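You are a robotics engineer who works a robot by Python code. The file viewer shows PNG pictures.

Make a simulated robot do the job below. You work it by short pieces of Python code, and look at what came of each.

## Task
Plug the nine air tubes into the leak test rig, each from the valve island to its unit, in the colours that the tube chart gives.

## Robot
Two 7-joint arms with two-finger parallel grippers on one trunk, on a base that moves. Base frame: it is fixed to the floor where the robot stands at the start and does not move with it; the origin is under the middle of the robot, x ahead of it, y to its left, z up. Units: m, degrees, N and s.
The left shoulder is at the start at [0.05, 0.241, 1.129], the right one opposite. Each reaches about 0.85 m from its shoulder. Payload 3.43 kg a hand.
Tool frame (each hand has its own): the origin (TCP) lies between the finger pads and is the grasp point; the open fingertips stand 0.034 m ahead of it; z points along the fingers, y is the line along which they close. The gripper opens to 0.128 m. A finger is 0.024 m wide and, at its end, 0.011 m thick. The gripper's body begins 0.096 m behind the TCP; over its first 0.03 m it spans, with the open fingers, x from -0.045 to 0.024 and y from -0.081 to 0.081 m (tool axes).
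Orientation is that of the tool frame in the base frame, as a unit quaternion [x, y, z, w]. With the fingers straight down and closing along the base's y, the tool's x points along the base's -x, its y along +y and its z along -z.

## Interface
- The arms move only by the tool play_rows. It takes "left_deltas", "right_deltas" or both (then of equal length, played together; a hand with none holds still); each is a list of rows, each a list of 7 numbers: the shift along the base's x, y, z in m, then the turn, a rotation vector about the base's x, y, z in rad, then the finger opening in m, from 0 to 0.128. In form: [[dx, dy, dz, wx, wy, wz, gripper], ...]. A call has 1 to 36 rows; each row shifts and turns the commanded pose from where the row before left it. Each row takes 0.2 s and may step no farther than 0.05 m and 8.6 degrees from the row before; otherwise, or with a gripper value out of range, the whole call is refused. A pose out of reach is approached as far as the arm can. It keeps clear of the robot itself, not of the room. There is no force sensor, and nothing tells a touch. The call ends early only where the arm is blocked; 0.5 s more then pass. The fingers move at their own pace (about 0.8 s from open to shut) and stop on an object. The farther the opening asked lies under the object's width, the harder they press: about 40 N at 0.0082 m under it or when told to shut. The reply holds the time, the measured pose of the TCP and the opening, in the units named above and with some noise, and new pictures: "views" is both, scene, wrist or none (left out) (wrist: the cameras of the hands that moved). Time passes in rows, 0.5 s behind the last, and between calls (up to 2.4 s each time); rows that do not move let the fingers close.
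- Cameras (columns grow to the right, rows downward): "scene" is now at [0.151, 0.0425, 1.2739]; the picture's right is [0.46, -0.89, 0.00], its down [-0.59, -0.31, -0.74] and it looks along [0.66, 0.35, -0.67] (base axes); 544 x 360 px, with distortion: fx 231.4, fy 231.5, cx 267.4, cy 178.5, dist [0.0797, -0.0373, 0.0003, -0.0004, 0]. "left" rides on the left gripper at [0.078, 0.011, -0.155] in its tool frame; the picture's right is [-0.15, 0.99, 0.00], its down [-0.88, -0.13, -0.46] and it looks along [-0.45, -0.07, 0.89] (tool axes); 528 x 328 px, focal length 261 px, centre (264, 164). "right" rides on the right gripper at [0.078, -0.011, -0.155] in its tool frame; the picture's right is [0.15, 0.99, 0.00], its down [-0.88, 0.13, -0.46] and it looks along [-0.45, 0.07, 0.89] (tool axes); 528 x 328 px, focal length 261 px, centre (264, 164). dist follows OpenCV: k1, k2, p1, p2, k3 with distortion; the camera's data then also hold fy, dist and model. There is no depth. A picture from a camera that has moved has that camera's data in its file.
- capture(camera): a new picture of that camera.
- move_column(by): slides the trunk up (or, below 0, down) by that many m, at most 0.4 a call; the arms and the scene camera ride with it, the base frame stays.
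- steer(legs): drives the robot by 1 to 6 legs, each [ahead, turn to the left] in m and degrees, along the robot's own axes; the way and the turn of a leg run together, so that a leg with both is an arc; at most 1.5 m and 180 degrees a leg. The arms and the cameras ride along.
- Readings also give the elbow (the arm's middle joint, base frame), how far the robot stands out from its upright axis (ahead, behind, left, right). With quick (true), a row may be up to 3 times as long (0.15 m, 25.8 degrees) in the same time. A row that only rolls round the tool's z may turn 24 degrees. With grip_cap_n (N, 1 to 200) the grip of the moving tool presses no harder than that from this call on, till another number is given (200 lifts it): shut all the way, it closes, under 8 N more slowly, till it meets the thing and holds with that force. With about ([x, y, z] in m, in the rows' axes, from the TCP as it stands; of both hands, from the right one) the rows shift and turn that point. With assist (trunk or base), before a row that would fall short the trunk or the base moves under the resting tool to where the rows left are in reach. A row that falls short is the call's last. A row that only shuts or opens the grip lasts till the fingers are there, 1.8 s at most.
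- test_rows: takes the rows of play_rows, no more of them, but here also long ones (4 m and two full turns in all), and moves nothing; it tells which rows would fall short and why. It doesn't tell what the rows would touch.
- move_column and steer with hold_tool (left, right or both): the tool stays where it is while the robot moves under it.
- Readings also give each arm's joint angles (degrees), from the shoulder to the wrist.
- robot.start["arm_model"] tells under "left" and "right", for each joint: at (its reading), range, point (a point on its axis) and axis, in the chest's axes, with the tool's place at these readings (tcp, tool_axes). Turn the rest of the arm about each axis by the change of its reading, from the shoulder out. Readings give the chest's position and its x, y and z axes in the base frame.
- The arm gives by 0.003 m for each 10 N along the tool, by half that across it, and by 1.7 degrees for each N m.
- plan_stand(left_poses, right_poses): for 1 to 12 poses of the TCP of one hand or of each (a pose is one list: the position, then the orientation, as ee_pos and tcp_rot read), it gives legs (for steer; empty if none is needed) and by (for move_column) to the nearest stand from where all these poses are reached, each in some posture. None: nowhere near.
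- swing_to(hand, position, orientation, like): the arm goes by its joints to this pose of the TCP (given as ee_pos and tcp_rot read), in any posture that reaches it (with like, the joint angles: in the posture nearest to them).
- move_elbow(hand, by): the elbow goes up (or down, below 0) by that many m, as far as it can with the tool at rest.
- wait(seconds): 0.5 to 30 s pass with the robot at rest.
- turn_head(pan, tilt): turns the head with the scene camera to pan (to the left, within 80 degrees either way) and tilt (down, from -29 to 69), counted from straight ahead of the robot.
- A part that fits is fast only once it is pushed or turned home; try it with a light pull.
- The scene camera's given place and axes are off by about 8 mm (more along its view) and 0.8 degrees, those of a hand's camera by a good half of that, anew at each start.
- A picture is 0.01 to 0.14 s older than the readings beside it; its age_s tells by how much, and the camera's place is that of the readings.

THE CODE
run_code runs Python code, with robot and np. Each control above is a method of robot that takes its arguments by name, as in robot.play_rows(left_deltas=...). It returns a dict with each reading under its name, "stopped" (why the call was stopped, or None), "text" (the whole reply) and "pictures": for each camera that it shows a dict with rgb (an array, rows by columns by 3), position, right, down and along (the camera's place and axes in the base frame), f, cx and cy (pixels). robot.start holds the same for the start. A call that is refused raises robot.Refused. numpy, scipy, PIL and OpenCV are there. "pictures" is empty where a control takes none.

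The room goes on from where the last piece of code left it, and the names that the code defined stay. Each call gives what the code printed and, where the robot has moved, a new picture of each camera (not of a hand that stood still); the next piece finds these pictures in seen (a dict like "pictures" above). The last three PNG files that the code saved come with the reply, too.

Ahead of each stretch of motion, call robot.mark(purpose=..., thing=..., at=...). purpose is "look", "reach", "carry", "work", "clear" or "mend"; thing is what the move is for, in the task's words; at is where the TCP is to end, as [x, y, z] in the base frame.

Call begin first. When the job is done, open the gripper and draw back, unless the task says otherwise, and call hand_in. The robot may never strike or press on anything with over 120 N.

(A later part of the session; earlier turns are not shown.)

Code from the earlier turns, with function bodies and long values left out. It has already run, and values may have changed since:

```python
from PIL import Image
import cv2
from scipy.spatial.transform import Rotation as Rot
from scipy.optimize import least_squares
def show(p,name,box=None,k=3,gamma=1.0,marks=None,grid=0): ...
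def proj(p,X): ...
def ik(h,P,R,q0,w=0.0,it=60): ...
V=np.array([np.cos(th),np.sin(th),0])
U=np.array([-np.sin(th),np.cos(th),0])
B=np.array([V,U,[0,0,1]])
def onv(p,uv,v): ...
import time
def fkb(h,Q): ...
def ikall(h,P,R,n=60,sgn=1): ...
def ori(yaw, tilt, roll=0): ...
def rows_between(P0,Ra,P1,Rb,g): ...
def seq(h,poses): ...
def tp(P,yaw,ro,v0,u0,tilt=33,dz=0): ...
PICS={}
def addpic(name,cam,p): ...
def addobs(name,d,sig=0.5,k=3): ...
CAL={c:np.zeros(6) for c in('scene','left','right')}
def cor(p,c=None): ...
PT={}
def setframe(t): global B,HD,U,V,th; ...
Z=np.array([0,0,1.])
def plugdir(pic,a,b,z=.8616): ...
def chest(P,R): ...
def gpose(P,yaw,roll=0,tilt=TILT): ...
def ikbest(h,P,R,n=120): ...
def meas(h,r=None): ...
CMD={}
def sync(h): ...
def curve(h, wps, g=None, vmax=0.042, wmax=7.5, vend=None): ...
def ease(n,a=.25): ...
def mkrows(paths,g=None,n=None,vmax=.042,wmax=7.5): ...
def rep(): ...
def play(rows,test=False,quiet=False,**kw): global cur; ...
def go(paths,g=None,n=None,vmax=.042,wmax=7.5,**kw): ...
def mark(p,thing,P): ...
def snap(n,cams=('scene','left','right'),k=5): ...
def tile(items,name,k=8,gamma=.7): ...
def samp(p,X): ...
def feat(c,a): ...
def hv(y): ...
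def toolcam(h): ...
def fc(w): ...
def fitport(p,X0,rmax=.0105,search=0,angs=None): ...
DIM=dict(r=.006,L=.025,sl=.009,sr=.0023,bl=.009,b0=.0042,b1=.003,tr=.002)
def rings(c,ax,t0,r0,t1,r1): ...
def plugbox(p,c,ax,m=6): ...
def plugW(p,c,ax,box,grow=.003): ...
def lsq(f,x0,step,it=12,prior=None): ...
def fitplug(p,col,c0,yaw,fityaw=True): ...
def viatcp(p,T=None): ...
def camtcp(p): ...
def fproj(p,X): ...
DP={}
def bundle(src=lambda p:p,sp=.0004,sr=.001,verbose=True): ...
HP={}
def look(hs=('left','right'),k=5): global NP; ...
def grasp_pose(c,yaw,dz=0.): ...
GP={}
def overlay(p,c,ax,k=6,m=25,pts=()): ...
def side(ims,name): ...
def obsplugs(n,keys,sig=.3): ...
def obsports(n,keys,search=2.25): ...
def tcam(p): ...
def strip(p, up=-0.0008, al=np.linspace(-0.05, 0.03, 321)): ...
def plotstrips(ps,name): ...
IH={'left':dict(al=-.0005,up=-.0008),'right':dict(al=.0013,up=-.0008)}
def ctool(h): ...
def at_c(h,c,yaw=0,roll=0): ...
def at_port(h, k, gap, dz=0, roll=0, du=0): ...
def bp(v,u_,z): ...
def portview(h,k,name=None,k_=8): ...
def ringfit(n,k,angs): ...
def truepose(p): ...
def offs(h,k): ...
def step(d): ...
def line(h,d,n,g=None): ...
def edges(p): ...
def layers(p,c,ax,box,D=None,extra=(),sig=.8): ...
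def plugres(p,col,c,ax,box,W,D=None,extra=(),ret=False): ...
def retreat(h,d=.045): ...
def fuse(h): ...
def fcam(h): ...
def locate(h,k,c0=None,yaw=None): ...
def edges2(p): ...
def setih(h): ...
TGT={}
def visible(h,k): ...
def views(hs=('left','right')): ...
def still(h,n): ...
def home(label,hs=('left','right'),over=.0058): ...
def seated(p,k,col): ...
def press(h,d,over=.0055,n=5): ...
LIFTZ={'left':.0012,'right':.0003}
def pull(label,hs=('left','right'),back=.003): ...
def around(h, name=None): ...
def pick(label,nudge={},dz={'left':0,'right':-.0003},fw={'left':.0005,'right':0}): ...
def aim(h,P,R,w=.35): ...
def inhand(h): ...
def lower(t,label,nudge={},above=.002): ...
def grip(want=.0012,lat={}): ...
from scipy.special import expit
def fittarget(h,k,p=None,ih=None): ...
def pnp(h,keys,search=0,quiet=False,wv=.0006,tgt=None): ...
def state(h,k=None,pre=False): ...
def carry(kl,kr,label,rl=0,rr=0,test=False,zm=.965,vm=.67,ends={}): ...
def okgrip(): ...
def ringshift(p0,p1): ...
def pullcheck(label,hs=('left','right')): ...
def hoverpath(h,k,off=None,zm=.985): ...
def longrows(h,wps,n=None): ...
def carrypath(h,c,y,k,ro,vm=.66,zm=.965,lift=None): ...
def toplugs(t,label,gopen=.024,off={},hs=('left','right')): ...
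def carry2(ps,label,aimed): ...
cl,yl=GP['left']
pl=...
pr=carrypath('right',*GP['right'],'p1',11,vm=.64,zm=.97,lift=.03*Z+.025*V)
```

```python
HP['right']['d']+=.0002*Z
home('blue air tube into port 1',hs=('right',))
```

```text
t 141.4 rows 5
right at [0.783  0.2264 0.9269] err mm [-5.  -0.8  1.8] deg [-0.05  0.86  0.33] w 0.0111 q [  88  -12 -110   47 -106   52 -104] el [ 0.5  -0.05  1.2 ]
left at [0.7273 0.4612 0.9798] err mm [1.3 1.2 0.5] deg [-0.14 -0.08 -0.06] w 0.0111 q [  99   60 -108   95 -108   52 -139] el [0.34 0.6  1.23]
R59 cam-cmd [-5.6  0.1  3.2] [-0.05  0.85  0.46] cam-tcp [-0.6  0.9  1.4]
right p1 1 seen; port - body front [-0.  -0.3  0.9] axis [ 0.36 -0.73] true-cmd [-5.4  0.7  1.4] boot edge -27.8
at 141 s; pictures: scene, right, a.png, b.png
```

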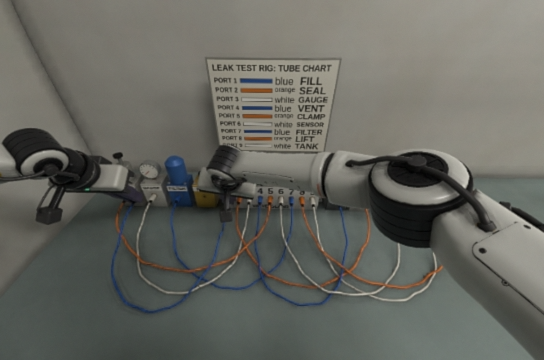

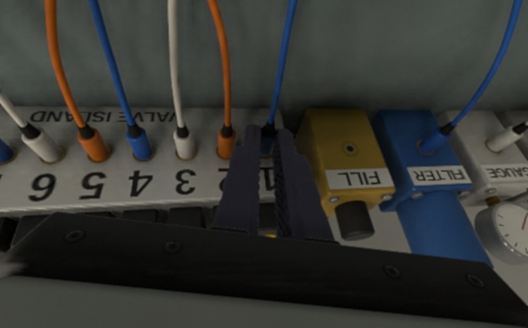

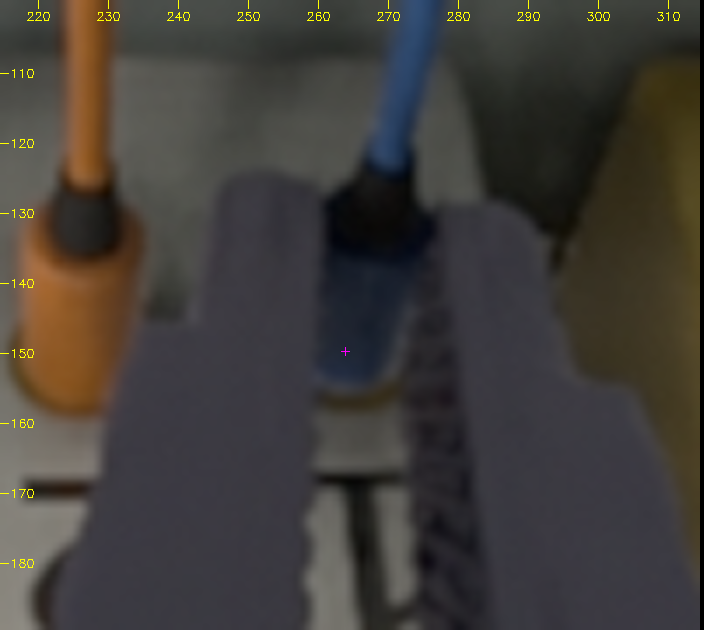

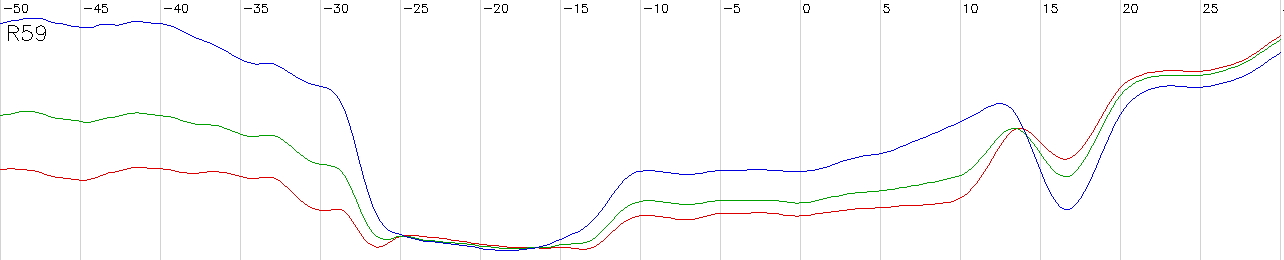

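```python
p0=HP['right']
play({'right':line('right',bp(.0025,0,.0005),2)});look(('right',));state('right');print('ring moved',ringshift(p0,HP['right']))
side([show(p,None,(235,120,295,175),10,.7,grid=10) for p in (PICS['R10'],p0,HP['right'])],'a.png');plotstrips([PICS['R10'],p0,HP['right']],'b.png')
```

```text
t 142.0 rows 2
right at [0.7833 0.2272 0.9259] err mm [-7.2 -0.1  0.3] deg [-0.29  1.03  0.38] w 0.0111 q [  88  -13 -110   45 -105   52 -105] el [ 0.49 -0.05  1.2 ]
left at [0.7272 0.4609 0.9801] err mm [1.1 0.9 0.8] deg [-0.14 -0.08 -0.06] w 0.0111 q [  99   60 -108   95 -108   52 -139] el [0.34 0.6  1.23]
R60 cam-cmd [-6.6  0.2  2.6] [-0.12  1.13  0.39] cam-tcp [0.6 0.3 2.3]
right p1 1 seen; port - body front [-1.6 -0.2  0.8] axis [ 0.34 -0.92] true-cmd [-6.2  0.7  1.1] boot edge -27.5
ring moved -1.9
at 142 s; pictures: scene, a.png, b.png
```

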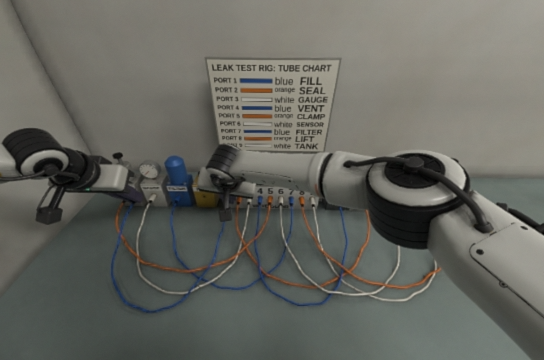

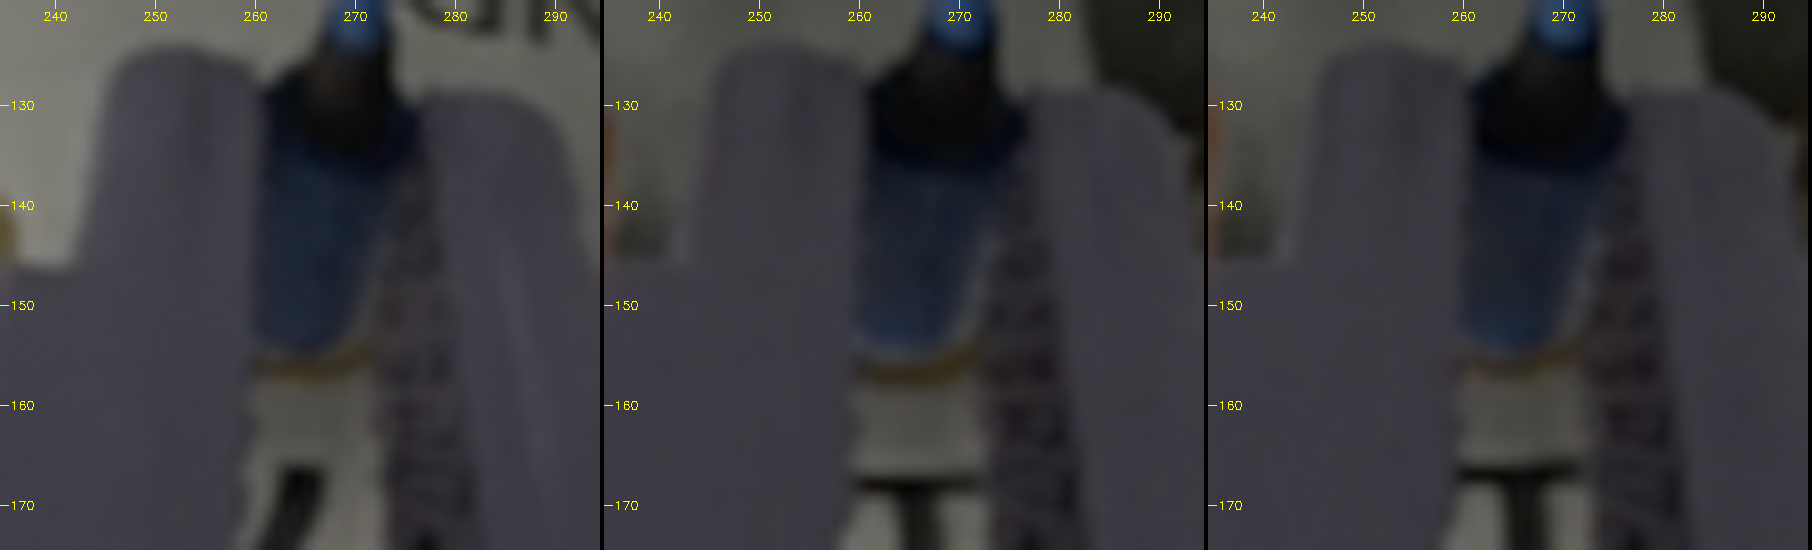

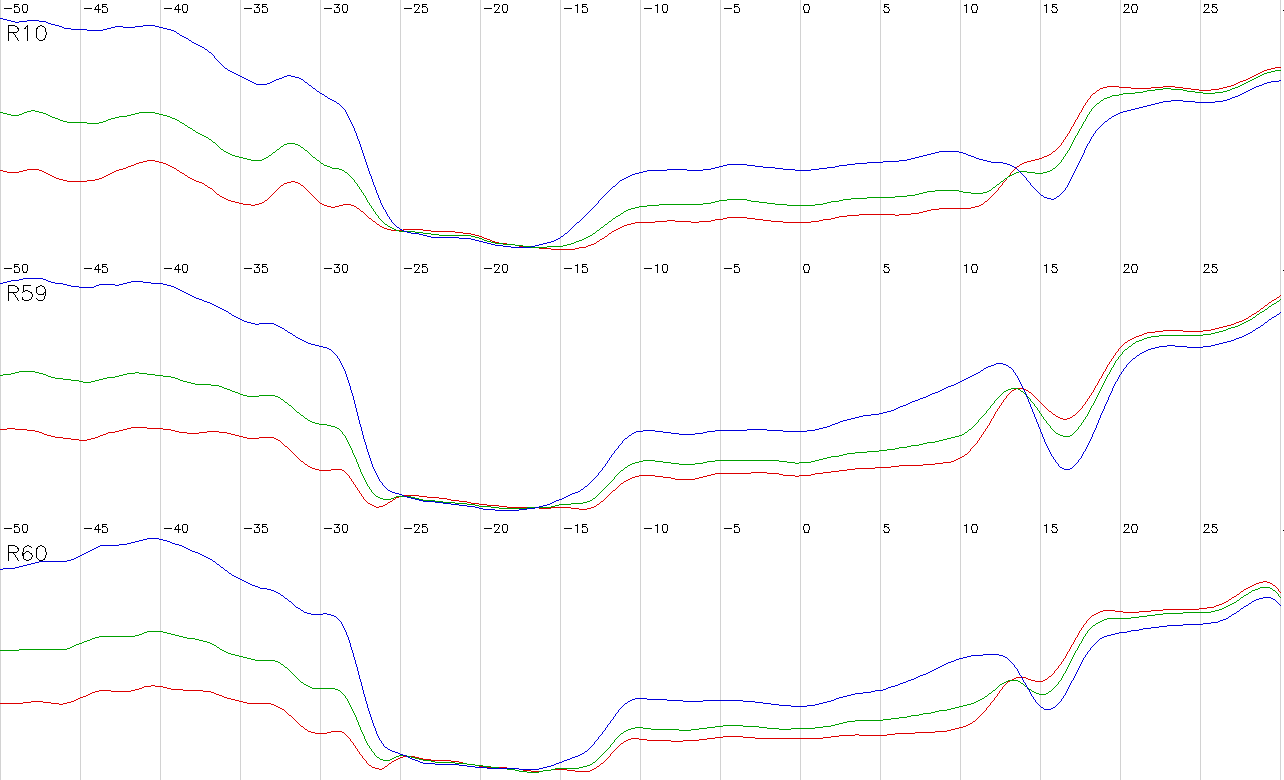

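```python
CK=dict(p1='b',FILL='b',p2='o',SEAL='o',p3='w',GAUGE='w',p4='b',VENT='b',p5='o',CLAMP='o',p6='w',SENSOR='w',p7='b',FILTER='b',p8='o',LIFT='o',p9='w',TANK='w')
SINCE=dict(p7=13,FILTER=13,p9=18,TANK=18,p3=24,GAUGE=24,p2=30,SEAL=30,p4=36,VENT=36,p5=42,CLAMP=42,p6=49,SENSOR=49,p8=55,LIFT=55,p1=62,FILL=99)
def bestcam(p):
    if p['name'] in DP and p.get('obs'): return cor(p,CAL[p['cam']]+DP[p['name']])
    Pc,Rc_=camtcp(p);P=.5*Pc+.5*p['tcp'][0];R=Rot.from_matrix([Rc_,p['tcp'][1]]).mean().as_matrix();return cor(viatcp(p,(P,R)))
def shifted(p,d): q=dict(p);q['cx']=p['cx']+d[0];q['cy']=p['cy']+d[1];return q
def handmask(p):
    t=cor(toolcam(p['cam']));m=np.zeros((328,528),np.uint8);w=p['w']/2
    for sg in(1,-1):
        for z0,z1,th_ in((.036,.01,.013),(.014,-.09,.021)):
            X=np.array([[x,sg*y,z] for x in(-.014,.014) for y in(w-.001,w+th_) for z in(z0,z1)]);cv2.fillConvexPoly(m,cv2.convexHull(proj(t,X).round().astype(np.int32)),1)
    pts=np.array([[0,275],[528,225],[528,328],[0,328]] if p['cam']=='left' else [[0,200],[528,255],[528,328],[0,328]]);cv2.fillConvexPoly(m,pts,1);return m
def measure_seat(p,k,ret=False):
    pc=bestcam(p);c=PT[k]-V*.012;uv=proj(pc,rings(PT[k],V,-.026,.007,0,.011))
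    if ((PT[k]-pc['position'])@pc['along'])<.1 or uv[:,0].min()<3 or uv[:,0].max()>524 or uv[:,1].min()<3 or uv[:,1].max()>324: return
    box=(max(0,int(uv[:,0].min())-4),max(0,int(uv[:,1].min())-4),min(528,int(uv[:,0].max())+5),min(328,int(uv[:,1].max())+5));hm=handmask(p)[box[1]:box[3],box[0]:box[2]]
    if hm.mean()>.03: return
    a=p['rgb'][box[1]:box[3],box[0]:box[2]];yy,xx=np.mgrid[box[1]:box[3],box[0]:box[2]];px=np.c_[xx.ravel(),yy.ravel()].astype(float);sig={'left':.7,'right':.9}[p['cam']]
    X=onv(pc,px,PT[k]@V)-PT[k];s=np.c_[X@U,X@Z];A3=a.reshape(-1,3);d=np.zeros(2);wmm=sig*.55*np.linalg.norm(PT[k]-pc['position'])/261
    for it in range(2):
        q=shifted(pc,proj(pc,PT[k]+d[0]*U+d[1]*Z)-proj(pc,PT[k]));sil=layers(q,c-V*.0008,V,box,dict(DIM,sl=1e-4,r=.0064,L=.0254),sig=sig).sum(-1).ravel()
        m=(sil<.12)&(np.linalg.norm(s-d,axis=1)<.0115)&(s[:,1]-d[1]>-.004)&(hm.ravel()==0)
        if m.sum()<25: return
        y=np.c_[A3[m,0]-A3[m,2],A3[m].mean(1)*.5]
        def f(x):
            r=np.linalg.norm(s[m]-x*1e-3,axis=1);o=expit((.0083-r)/wmm);A=np.c_[o,np.ones(len(r)),s[m]*100]
            return (A@np.linalg.lstsq(A,y,rcond=None)[0]-y).ravel()/y.std(0).sum()
        o=least_squares(lambda x:f(x-10),d*1e3+10,diff_step=.005);d=(o.x-10)*1e-3;er=np.sqrt(np.mean(o.fun**2))
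    if np.abs(d).max()>.003: return
    q=shifted(pc,proj(pc,PT[k]+d[0]*U+d[1]*Z)-proj(pc,PT[k]));rear=PT[k]-V*DIM['L']+V*.0001;e=np.zeros(2)
    for it in range(2):
        q2=shifted(q,e);W=np.zeros(a.shape[:2],np.uint8);cv2.fillConvexPoly(W,cv2.convexHull((proj(q2,rings(rear,V,0,.0052,.009,.0052))-box[:2]).round().astype(np.int32)),1);W=W.ravel()>0
        y=A3[W];t=(px[W]-proj(q2,rear))/6
        def f(x):
            Lr=layers(shifted(q,x),c,V,box,dict(DIM,sl=1e-4),sig=sig).reshape(-1,5)[W];b=Lr[:,0];A=np.c_[Lr[:,[0,1,4]],1-Lr[:,[0,1,4]].sum(1),b*t[:,0],b*t[:,1]]
            return (A@np.linalg.solve(A.T@A+np.diag([1e-6,1e-6,1e-6,.02,.05,.05]),A.T@y)-y).ravel()/y.std(0).mean()
        e,eb=lsq(f,e,[.3,.3],it=6)
    return dict(p=q,uv=proj(q,rear)+e,e=e,er=er,eb=eb,d=d,name=p['name'],box=box,dist=np.linalg.norm(PT[k]-pc['position']))
SEAT={}
def survey(keys,since=None,names=None):
    for k in keys:
        o=[]
        for n,p in PICS.items():
            if p['cam']=='scene' or 'name' not in p or int(n[1:])<(since or SINCE[k]) or (names and n not in names): continue
            m=measure_seat(p,k)
            if m and m['dist']<.45 and m['er']<.35 and m['eb']<.4: o.append(m)
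        SEAT[k]=o
        if not o: print(k,'no view');continue
        rear=PT[k]-V*DIM['L']
        f=lambda x:np.concatenate([(proj(m['p'],rear+(x*1e-3)@B)-m['uv'])/.25 for m in o]+[x[1:]/.6])
        s=least_squares(f,np.zeros(3),loss='soft_l1');sd=np.sqrt(np.diag(np.linalg.inv(s.jac.T@s.jac)))
        print(f'{k:7s} gap {-s.x[0]:5.2f} +-{sd[0]:.2f} rear u,z {s.x[1:].round(1)} rms {np.sqrt(np.mean(s.fun**2))*.25:.2f}',' '.join(m['name'] for m in o))
t0=time.time();survey([k for k in CK if k not in('p1','FILL')]);print(time.time()-t0)
```

```text
p2      gap  0.00 +-0.35 rear u,z [ 0.5 -0.8] rms 0.15 L33 L34 L35 R39 R40 R41 L45 L46 L47 L48
SEAL    gap  0.36 +-0.11 rear u,z [ 0.2 -1.2] rms 0.21 R33 R34 R35 R45 R46 R47 R48 L52 L53 L54
p3      gap  0.47 +-0.16 rear u,z [ 0.7 -0.2] rms 0.21 R40 R41 L45 L46 L47 L48 L52 L53 L54 R58 R59 R60
GAUGE   gap  0.29 +-0.17 rear u,z [-0.  -0.7] rms 0.16 L39 L40 L41 R58
p4      gap  0.27 +-0.16 rear u,z [ 0.1 -1.3] rms 0.20 L45 L46 L47 L48 L52 L53 L54 R58 R59 R60
VENT    gap  0.72 +-0.10 rear u,z [ 0.2 -1.4] rms 0.34 L45 R45 L46 R46 L47 R47 L48 R48 L52 L53 L54
p5      gap  0.31 +-0.16 rear u,z [ 1.9 -0.7] rms 0.26 L52 L53 L54 R58 R59 R60
CLAMP   gap  2.60 +-0.81 rear u,z [-0.1 -0. ] rms 0.03 L58
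p6      gap  0.35 +-0.16 rear u,z [ 0.3 -0.8] rms 0.19 L52 L53 L54 R58 R59 R60
SENSOR  gap  1.78 +-0.99 rear u,z [-0.5 -1.2] rms 0.21 R52 R53 R54
p7      gap  0.25 +-0.08 rear u,z [ 0.2 -1.2] rms 0.17 L15 L16 L17 R21 R22 R23 L27 R27 L28 L29 L33 R33 L34 R34 L35 R35 R39 R40 R41
FILTER  gap  0.48 +-0.09 rear u,z [ 0.2 -1. ] rms 0.29 L21 L22 L23 L27 L39 L40 L41 L58 R58 R59 R60
p8 no view
LIFT no view
p9      gap  0.57 +-0.07 rear u,z [-0.2 -2.2] rms 0.27 R21 R27 R28 R29 L33 R33 L34 R34 L35 R35 R39 R40 R41 L45 R45 L46 L47 L48
TANK    gap  0.43 +-0.23 rear u,z [0.  0.6] rms 0.30 R27 R28 R29 R45 R46 R47 R48 R53 R54
37.926820039749146
at 142 s; pictures: none, as the robot has not moved
```

```python
HP['right']['lag']=bp(-.0062,0,0);LIFTZ['right']=.0008
if pullcheck('light pull on the blue plug in port 1',hs=('right',)):
    a=retreat('right');rest=(bp(.745,-.17,1.056),ori(HD,22))
    rr=mkrows({'right':[a,(bp(.73,.08,1.02),ori(HD,27,5)),rest]},{'right':lambda i,n:.019 if i<3 else .06})['right']
    rl=mkrows({'left':[at_c('left',bp(.752,.36,.945)),at_port('left','FILL',.034,.02),at_port('left','FILL',.016,-.0003)]})['left']
    n=max(len(rr),len(rl)+5);rows={'right':np.vstack([rr]+[np.r_[np.zeros(6),.06]]*(n-len(rr))),'left':np.vstack([np.zeros(7)]*(n-len(rl))+[rl])}
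    e={h:np.cumsum(rows[h][:,:3],0)+CMD[h][0] for h in rows};print(np.linalg.norm(e['left']-e['right'],axis=1).round(2));tx=play(rows,test=True);print(tx)
    if 'every row' in tx:
        mark('clear','blue air tube at port 1',a[0]);play({'right':[np.r_[np.zeros(6),.019]]},quiet=True)
        mark('carry','blue air tube to FILL',e['left'][-1]);play(rows);look(k=8);state('left',pre=True);views(('left',));show(HP['right'],'c.png',gamma=.7)
```

```text
t 142.6 rows 2
right at [0.7828 0.2269 0.9256] err mm [ 1.5 -0.3  0.8] deg [ 0.04 -0.    0.31] w 0.0112 q [  89  -12 -111   48 -107   52 -102] el [ 0.5  -0.06  1.2 ]
left at [0.7281 0.4618 0.9786] err mm [ 2.   1.8 -0.7] deg [-0.25  0.16  0.02] w 0.0111 q [  99   60 -108   95 -108   52 -139] el [0.34 0.6  1.23]
R61 cam-cmd [2.3 1.3 2.2] [ 0.02 -0.01  0.29] cam-tcp [0.8 1.6 1.4]
right p1 1 seen; port - body front [-1.1  0.1  0.4] axis [0.24 0.01] true-cmd [2.  0.3 1.8] boot edge -27.0
ring moved mm {'right': np.float64(-0.3)}
held
[0.24 0.24 0.25 0.28 0.33 0.37 0.41 0.45 0.47 0.47 0.47 0.47 0.48 0.5 ]
every row is in reach
t 146.9 rows 14
right at [ 0.7423 -0.1699  1.0565] err mm [-2.7  0.1  0.5] deg [ 0.18 -0.31  0.24] w 0.0596 q [ 113   48 -111   91  -90   69 -135] el [ 0.42 -0.36  1.29]
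left at [0.7655 0.3116 0.9281] err mm [-1.5  2.3  0.9] deg [-0.13  0.03 -0.06] w 0.0111 q [  93   36 -110   88 -117   53 -117] el [0.43 0.51 1.22]
L62 cam-cmd [1.1 0.9 1.7] [-0.08  0.1  -0.02] cam-tcp [ 2.6 -1.3  0.8]
R62 cam-cmd [-2.9 -0.3  0.7] [ 0.32 -0.4   0.32] cam-tcp [-0.2 -0.4  0.2]
  target ring off by [0.42 0.19] fit 0.25
left FILL 1 seen; port - body front [16.3 -1.  -0.7] axis [-0.04 -0.06] true-cmd [-0.3  1.   1. ] boot edge -27.5
at 147 s; pictures: scene, right, left, a.png, b.png, c.png
```

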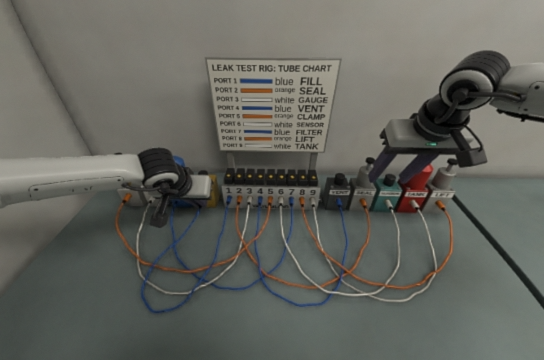

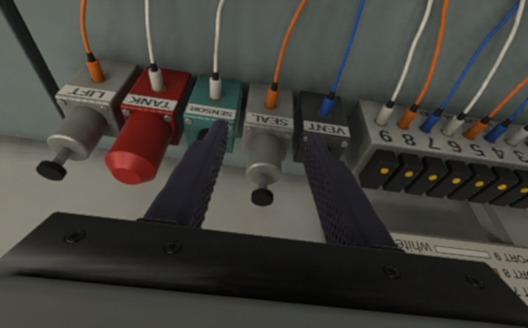

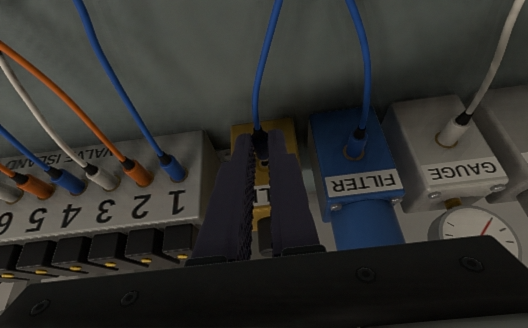

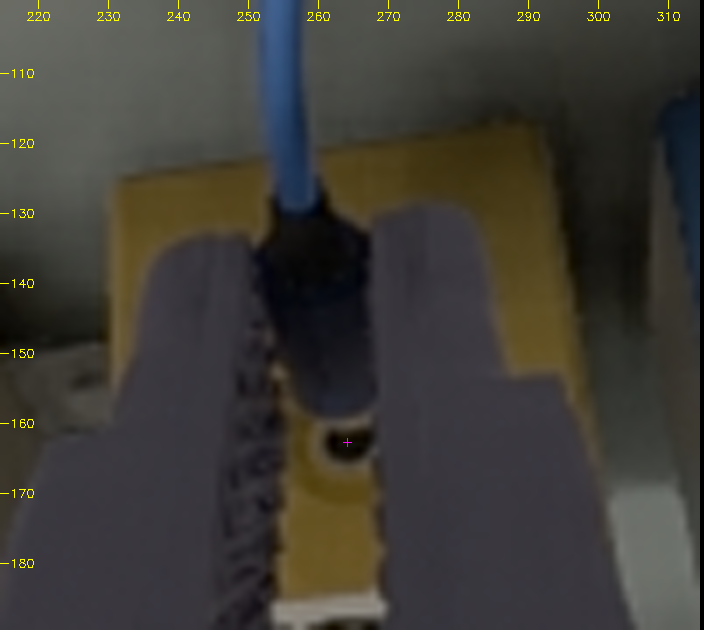

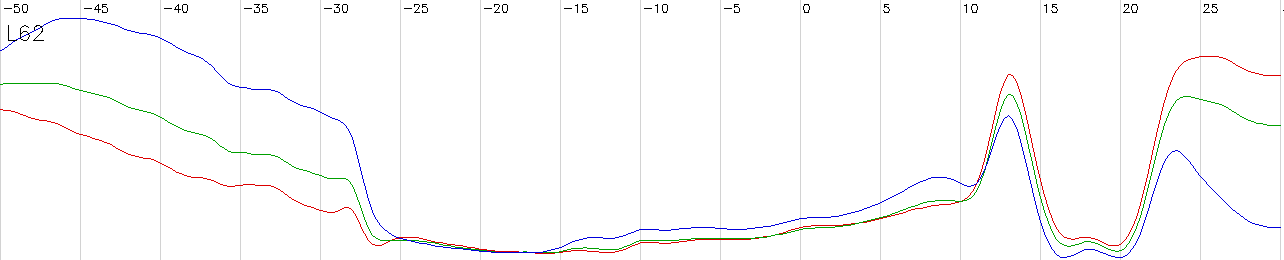

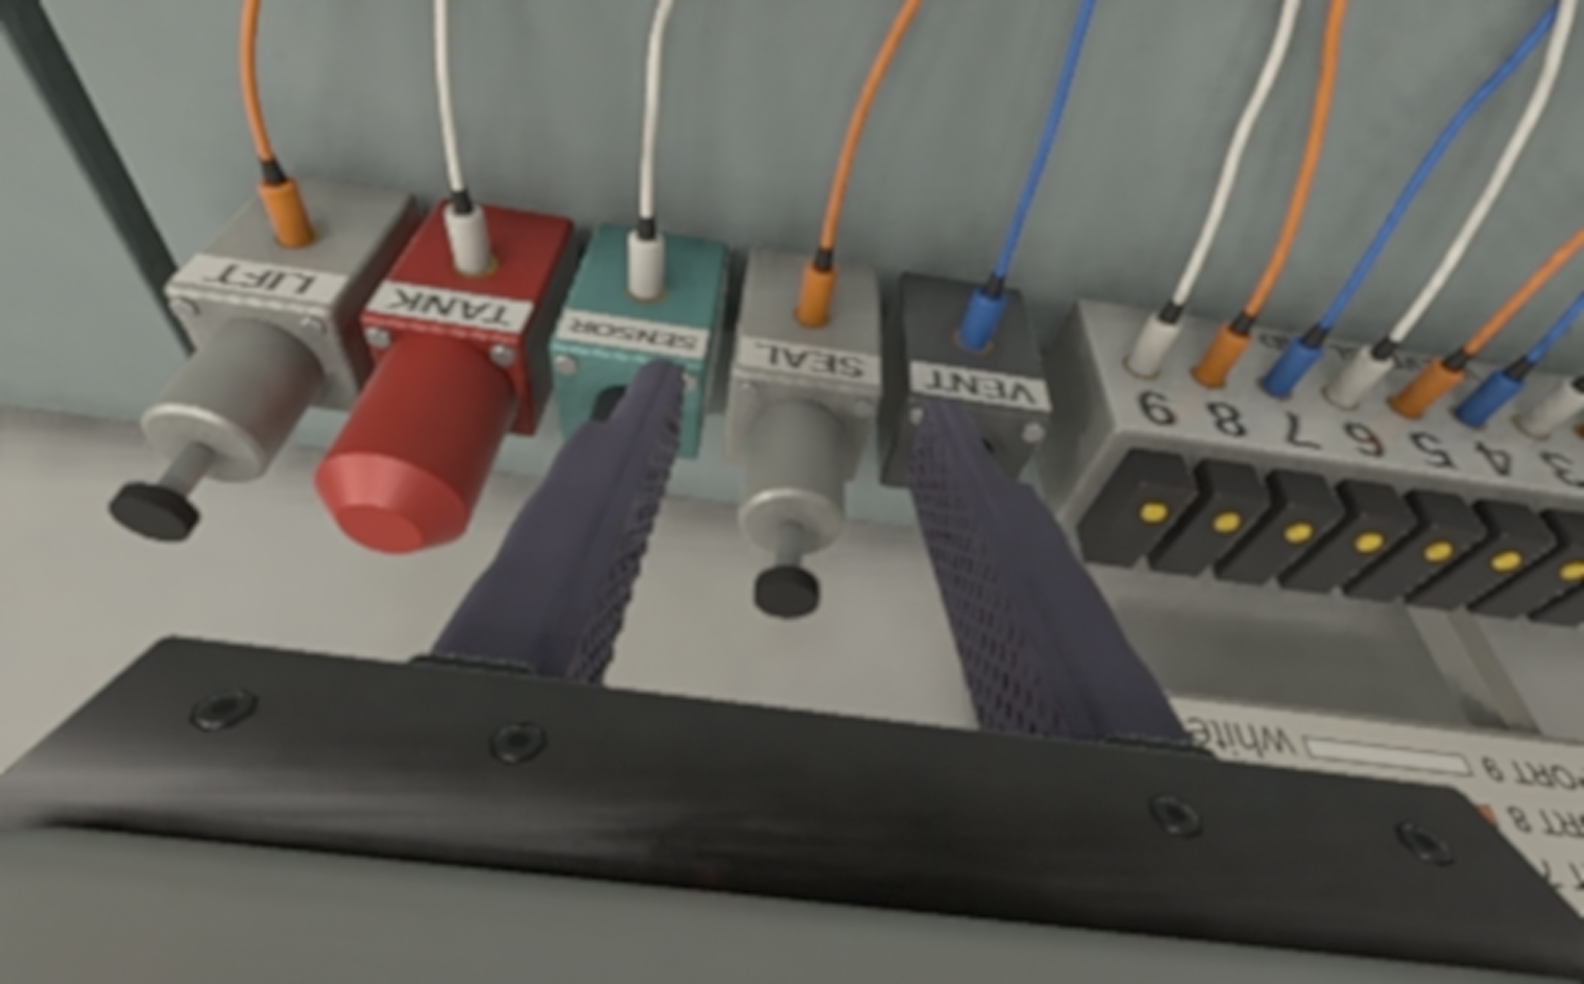

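```python
LIFTZ['left']=.0015;HP['left']['lag']=bp(.0005,0,0)
home('blue air tube into FILL',hs=('left',),over=.0078)
def ortho(p,k,zs=0,half=.016):
    # top view of the plane through the port's axis, face at the top; 1 px = 0.1 mm
    t=np.arange(80,-440,-1)*1e-4;s=np.arange(half,-half,-1e-4)
    X=PT[k]+zs*Z+t[:,None,None]*V+s[None,:,None]*U;uv=fproj(p,X.reshape(-1,3)).reshape(len(t),len(s),2).astype(np.float32)
    im=(255*(cv2.remap(p['rgb'].astype(np.float32),uv[...,0],uv[...,1],cv2.INTER_CUBIC).clip(0,255)/255)**.7).astype(np.uint8)
    for y in(80,318,418): cv2.line(im,(0,y),(60,y),(0,255,0),1);cv2.line(im,(len(s)-60,y),(len(s),y),(0,255,0),1)
    cv2.putText(im,k,(5,510),0,.7,(255,255,0),2);return im
pc=bestcam(PICS['R62']);ks=['p5','p6','p7','p8','p9','VENT','SEAL','SENSOR','TANK','LIFT']
Image.fromarray(np.vstack([np.hstack([ortho(pc,k) for k in ks[i:i+5]]) for i in(0,5)])).save('c.png')
for k in ks:
    m=measure_seat(PICS['R62'],k)
    if m:
        rear=PT[k]-V*DIM['L'];s=least_squares(lambda x:proj(m['p'],rear+np.array([x[0],x[1],-.8])*1e-3@B)-m['uv'],[0,0.]);print(k,'gap,u',(-s.x).round(2),'ring',(m['d']*1e3).round(2),round(m['er'],2),round(m['eb'],2))
    else: print(k,None)
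```

```text
t 148.2 rows 5
right at [ 0.7394 -0.1682  1.0583] err mm [-5.6  1.8  2.3] deg [ 0.37 -0.45  0.39] w 0.0596 q [ 113   48 -111   91  -91   69 -135] el [ 0.42 -0.36  1.29]
left at [0.7828 0.3091 0.9267] err mm [-8.8  0.8 -1.3] deg [0.02 1.44 0.17] w 0.0111 q [  92   32 -109   81 -112   52 -122] el [0.44 0.5  1.21]
L63 cam-cmd [-9.   1.6 -1.3] [0.16 1.7  0.2 ] cam-tcp [-0.2  0.9  0.1]
left FILL 0 seen; port - body front [-0.4 -0.2  1.3] axis [ 0.16 -1.32] true-cmd [-7.5  1.  -1.1] boot edge -28.8
p5 gap,u [-0.69 -2.68] ring [-1.03  0.49] 0.23 0.23
p6 gap,u [-0.78 -0.89] ring [-1.71  1.13] 0.12 0.12
p7 gap,u [0.84 0.17] ring [-1.93  1.76] 0.24 0.3
p8 gap,u [1.44 1.06] ring [-1.46  1.39] 0.22 0.22
p9 gap,u [2.11 1.86] ring [-1.52  2.05] 0.13 0.12
VENT None
SEAL gap,u [ 0.68 -0.81] ring [-1.15  2.33] 0.17 0.18
SENSOR gap,u [ 2.59 -0.2 ] ring [-0.2   2.48] 0.2 0.14
TANK gap,u [ 0.85 -0.21] ring [-0.52  2.7 ] 0.23 0.13
LIFT gap,u [ 0.98 -0.42] ring [0.3  2.93] 0.25 0.23
at 148 s; pictures: scene, left, a.png, b.png, c.png
```

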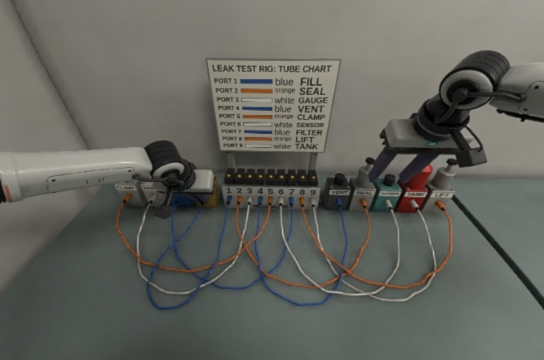

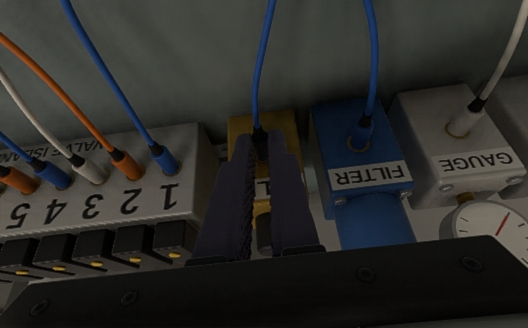

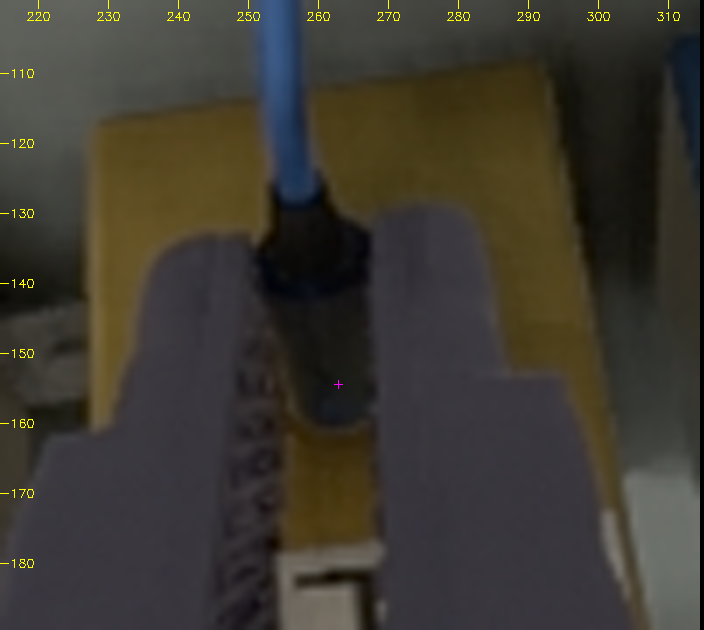

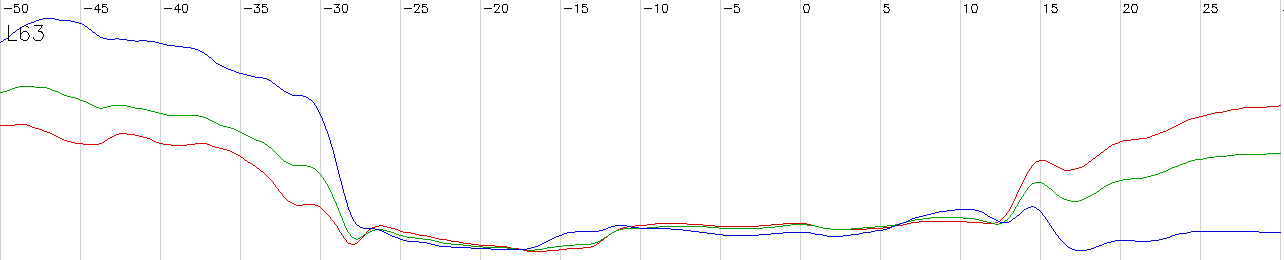

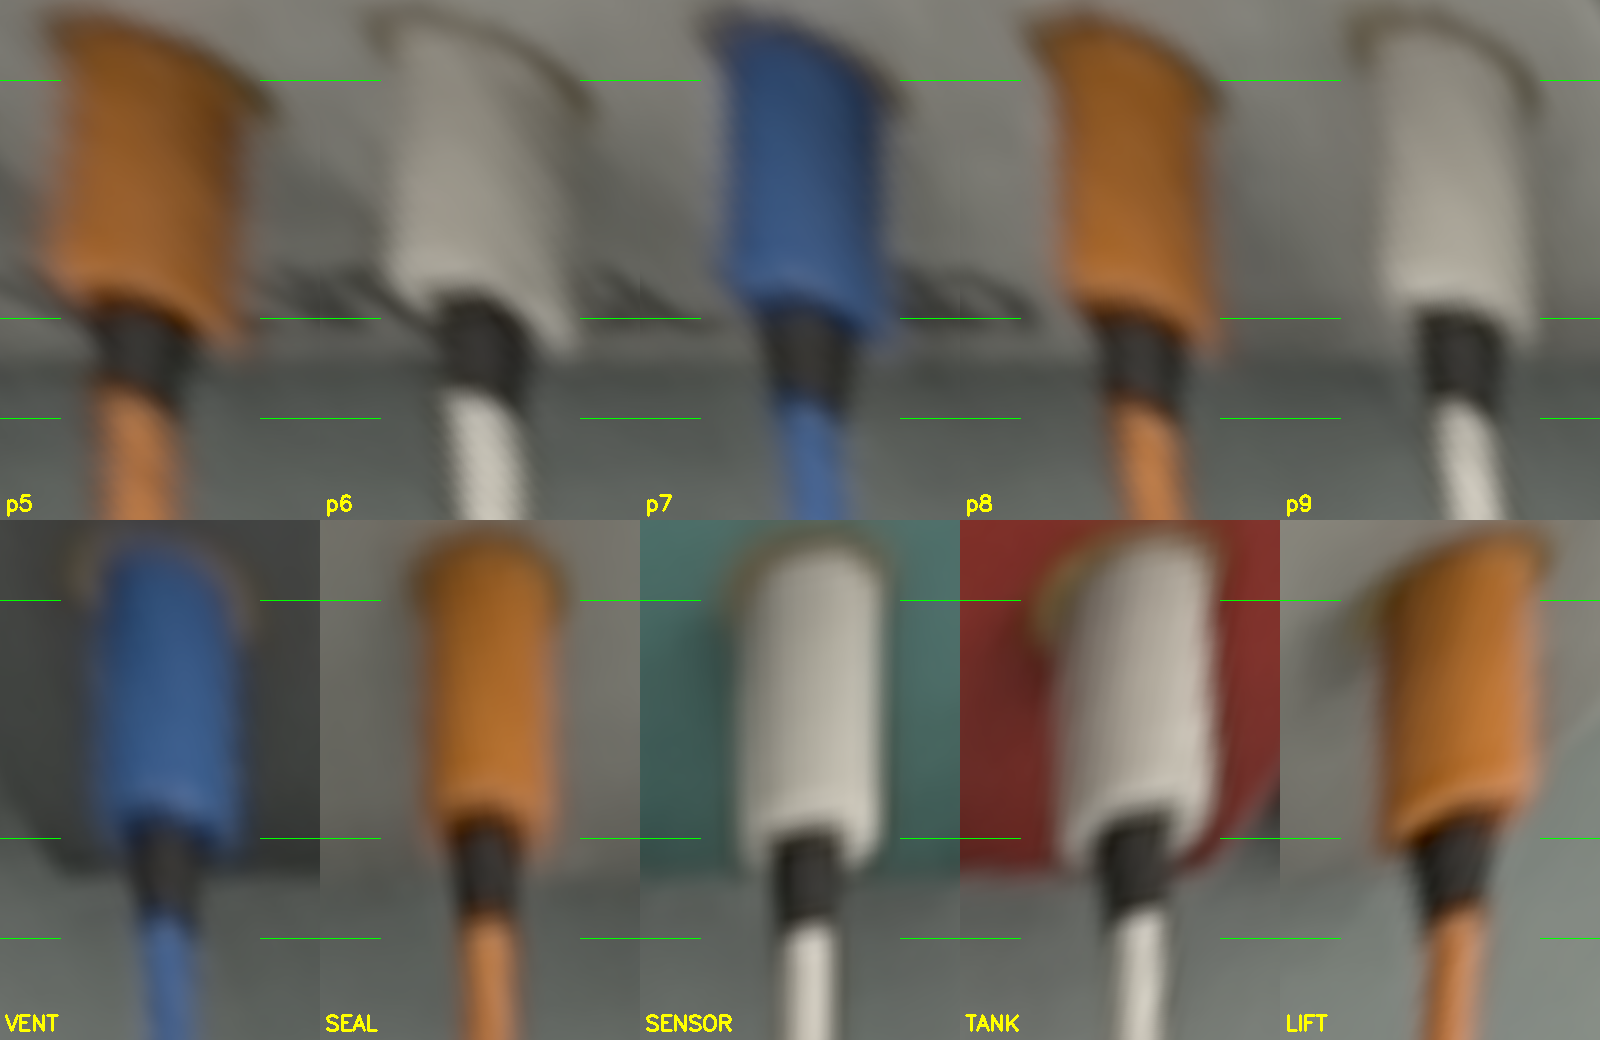

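```python
p0=HP['left']
play({'left':line('left',bp(.001,0,.0018),2)});look(('left',));state('left')
side([show(p,None,(235,125,295,180),10,.55,grid=10) for p in (PICS['L12'],p0,HP['left'])],'a.png');plotstrips([PICS['L12'],p0,HP['left']],'b.png')
```

```text
t 148.8 rows 2
right at [ 0.7398 -0.1682  1.0582] err mm [-5.2  1.8  2.2] deg [ 0.37 -0.45  0.39] w 0.0596 q [ 113   48 -111   91  -90   69 -135] el [ 0.42 -0.36  1.29]
left at [0.783  0.3091 0.9269] err mm [-9.6  0.7 -2.9] deg [0.21 2.   0.21] w 0.0111 q [  92   32 -109   80 -112   53 -123] el [0.44 0.49 1.22]
L64 cam-cmd [-9.9  0.8 -1.6] [0.28 2.15 0.15] cam-tcp [-0.3  0.1  1.3]
left FILL 0 seen; port - body front [-0.5  0.2  0.5] axis [ 0.15 -1.74] true-cmd [-8.2  0.6 -1.9] boot edge -28.8
at 149 s; pictures: scene, a.png, b.png
```

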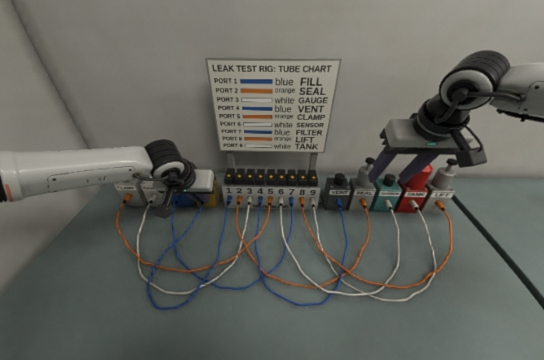

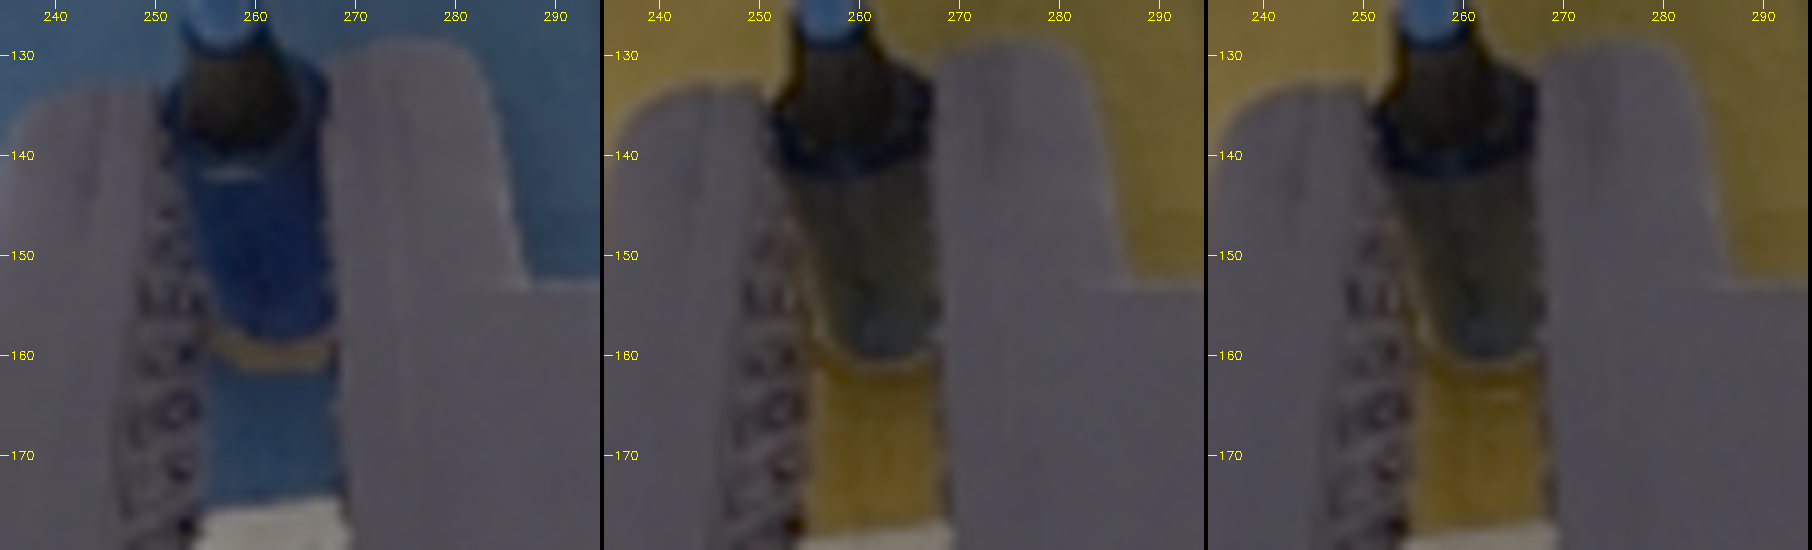

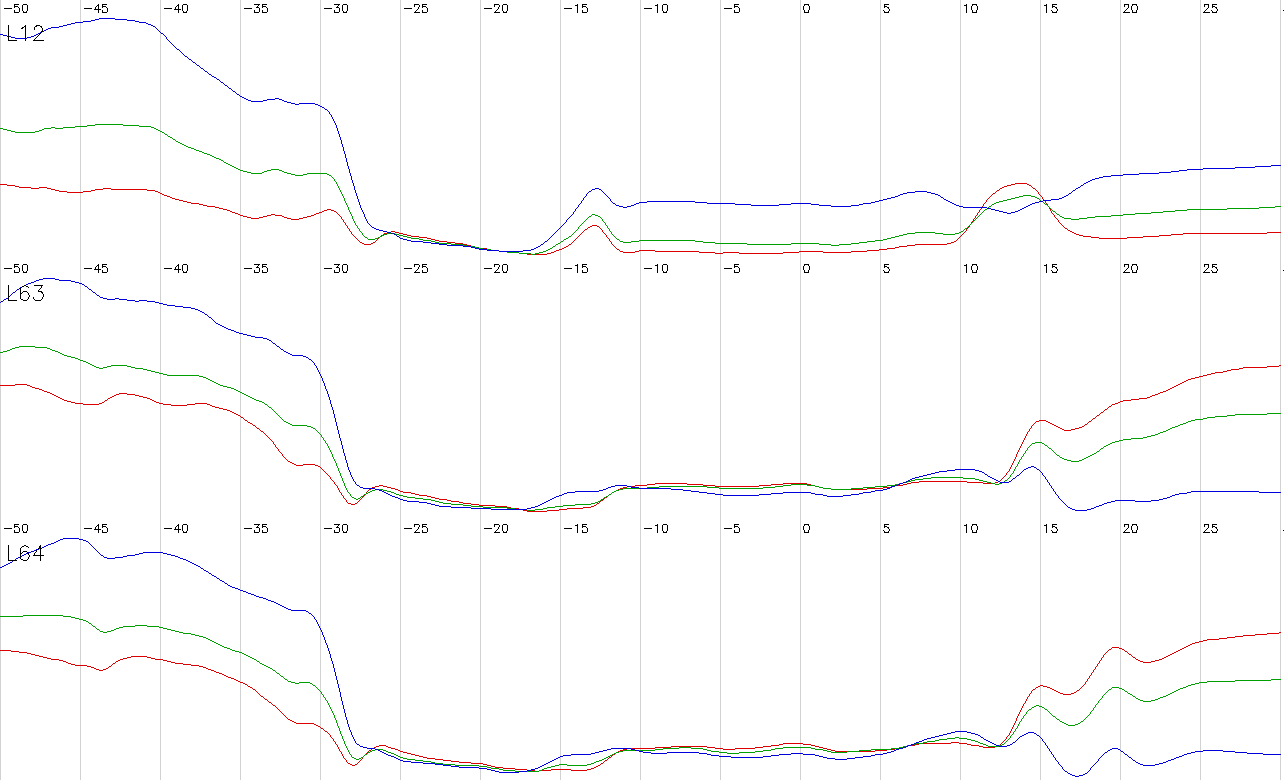

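```python
HP['left']['lag']=bp(-.0092,0,0);LIFTZ['left']=.0033
if pullcheck('light pull on the blue plug in FILL',hs=('left',)):
    LIFTZ.update(left=.0012,right=.0003)
    IH['right']=dict(al=.001,up=-.0003);TGT['right']='SENSOR';a=retreat('left')
    P,R=at_port('right','SENSOR',.0019,-.0006);P=P-bp(0,.001,.001)
    rows=mkrows({'left':[a,(bp(.745,.41,1.056),ori(HD,22))],'right':[(P-.015*V+.05*Z,R),(P+.004*Z,R)]},{'left':lambda i,n:.02 if i<2 else .06,'right':.026});tx=play(rows,test=True);print(tx)
    if 'every row' in tx:
        mark('clear','blue air tube at FILL',a[0]);play({'left':[np.r_[np.zeros(6),.02]]},quiet=True)
        mark('mend','white plug in SENSOR, not quite home',P);play(rows);look(k=8)
        pc=bestcam(HP['left']);ks=['CLAMP','GAUGE','FILTER','FILL','p1','p2','p3','p4']
        Image.fromarray(np.vstack([np.hstack([ortho(pc,k) for k in ks[i:i+4]]) for i in(0,4)])).save('b.png')
        side([overlay(fcam('right'),PT['SENSOR']-V*.0139-.0006*Z,V,k=8,m=22,pts=[PT['SENSOR']])],'a.png')
```

```text
t 149.6 rows 2
right at [ 0.741  -0.1703  1.057 ] err mm [-4.  -0.3  1. ] deg [ 0.41 -0.34  0.28] w 0.0596 q [ 113   48 -111   91  -90   69 -135] el [ 0.42 -0.36  1.29]
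left at [0.7819 0.3088 0.9264] err mm [ 1.5  0.4 -0.1] deg [0.22 0.06 0.42] w 0.0111 q [  92   34 -110   83 -116   52 -119] el [0.44 0.5  1.21]
L65 cam-cmd [1.3 0.5 0.4] [0.15 0.23 0.3 ] cam-tcp [-0.2  0.   0.6]
left FILL 0 seen; port - body front [1.5 0.4 0.9] axis [ 0.3  -0.12] true-cmd [1.1 0.4 0.1] boot edge -28.5
ring moved mm {'left': np.float64(-0.4)}
CHECK
at 150 s; pictures: scene, c.png, b.png
```

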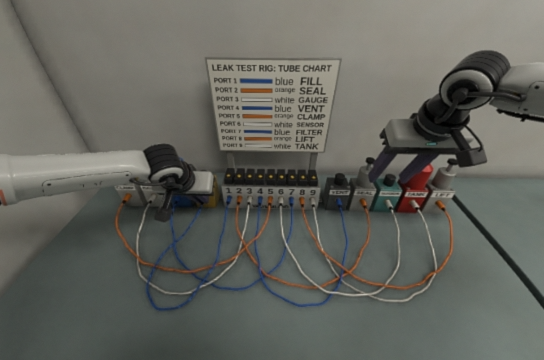

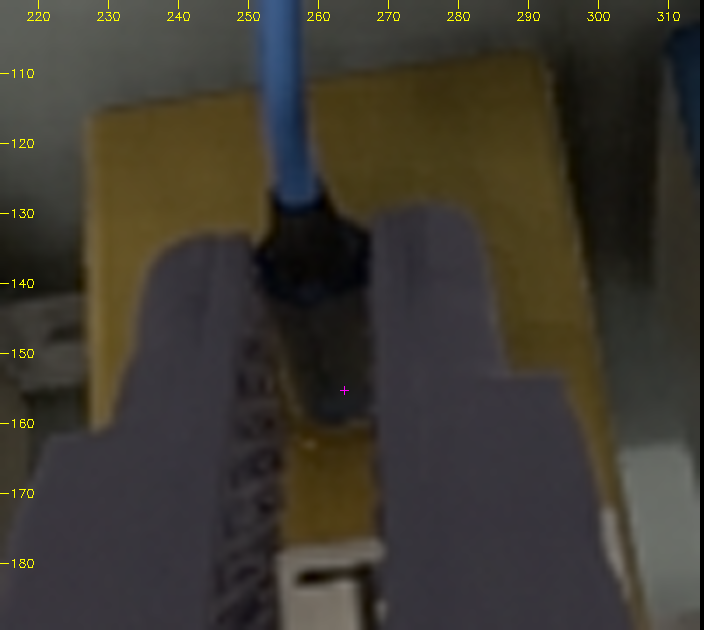

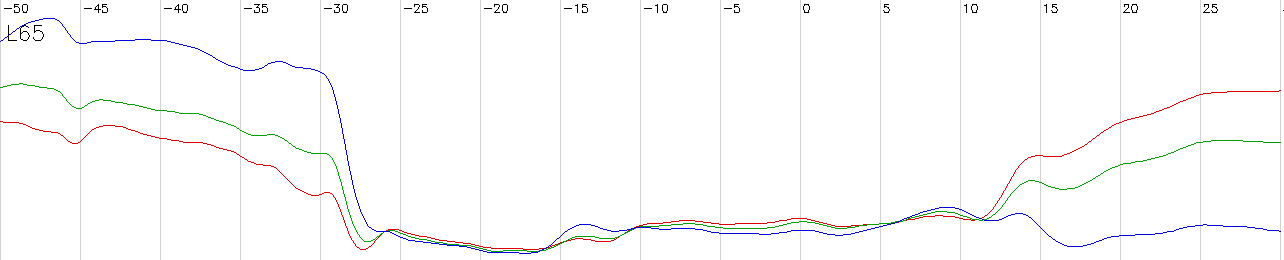

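```python
p0=HP['left'];play({'left':line('left',bp(-.002,0,0),1)});look(('left',));state('left');s_=ringshift(p0,HP['left']);print('ring moved',s_)
if s_<.8:
    LIFTZ.update(left=.0012,right=.0003)
    IH['right']=dict(al=.001,up=-.0003);TGT['right']='SENSOR';a=retreat('left')
    P,R=at_port('right','SENSOR',.0019,-.0006);P=P-bp(0,.001,.001)
    rows=mkrows({'left':[a,(bp(.745,.41,1.056),ori(HD,22))],'right':[(P-.015*V+.05*Z,R),(P+.004*Z,R)]},{'left':lambda i,n:.02 if i<2 else .06,'right':.026},n=7);tx=play(rows,test=True);print(tx)
    if 'every row' in tx:
        mark('clear','blue air tube at FILL',a[0]);play({'left':[np.r_[np.zeros(6),.02]]},quiet=True)
        mark('mend','white plug in SENSOR, not quite home',P);play(rows);look(k=8)
        pc=bestcam(HP['left']);ks=['CLAMP','GAUGE','FILTER','FILL','p1','p2','p3','p4']
        Image.fromarray(np.vstack([np.hstack([ortho(pc,k) for k in ks[i:i+4]]) for i in(0,4)])).save('b.png')
        side([overlay(fcam('right'),PT['SENSOR']-V*.0139-.0006*Z,V,k=8,m=22,pts=[PT['SENSOR']])],'a.png')
```

```text
t 150.0 rows 1
right at [ 0.7415 -0.1701  1.0566] err mm [-3.5 -0.1  0.6] deg [ 0.41 -0.34  0.28] w 0.0596 q [ 113   48 -111   91  -90   69 -135] el [ 0.42 -0.36  1.29]
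left at [0.7817 0.3089 0.9263] err mm [ 3.3  0.5 -0.2] deg [ 0.22 -0.16  0.3 ] w 0.0111 q [  92   34 -110   83 -116   52 -119] el [0.44 0.5  1.22]
L66 cam-cmd [3.8 1.2 0.7] [ 0.18 -0.18  0.28] cam-tcp [0.5 0.7 0.9]
left FILL 0 seen; port - body front [1.6 0.1 0.7] axis [0.24 0.14] true-cmd [3.  0.7 0.2] boot edge -28.5
ring moved 0.0
every row is in reach
t 152.7 rows 7
right at [ 0.7794 -0.2288  0.9321] err mm [-1.1  3.3  2.7] deg [0.32 0.08 0.08] w 0.0259 q [  99   53 -118   88 -110   45 -130] el [ 0.41 -0.38  1.24]
left at [0.7455 0.4079 1.0575] err mm [ 0.5 -2.1  1.5] deg [-0.2   0.    0.03] w 0.0601 q [ 106   46 -102   81  -91   72 -146] el [0.39 0.55 1.27]
L67 cam-cmd [ 0.6 -1.1  1.6] [-0.29 -0.02  0.02] cam-tcp [0.1 1.  0.1]
R67 cam-cmd [-1.1  4.1  3.5] [0.15 0.05 0.14] cam-tcp [0.  0.7 0.8]
at 153 s; pictures: scene, right, left, b.png, a.png
```

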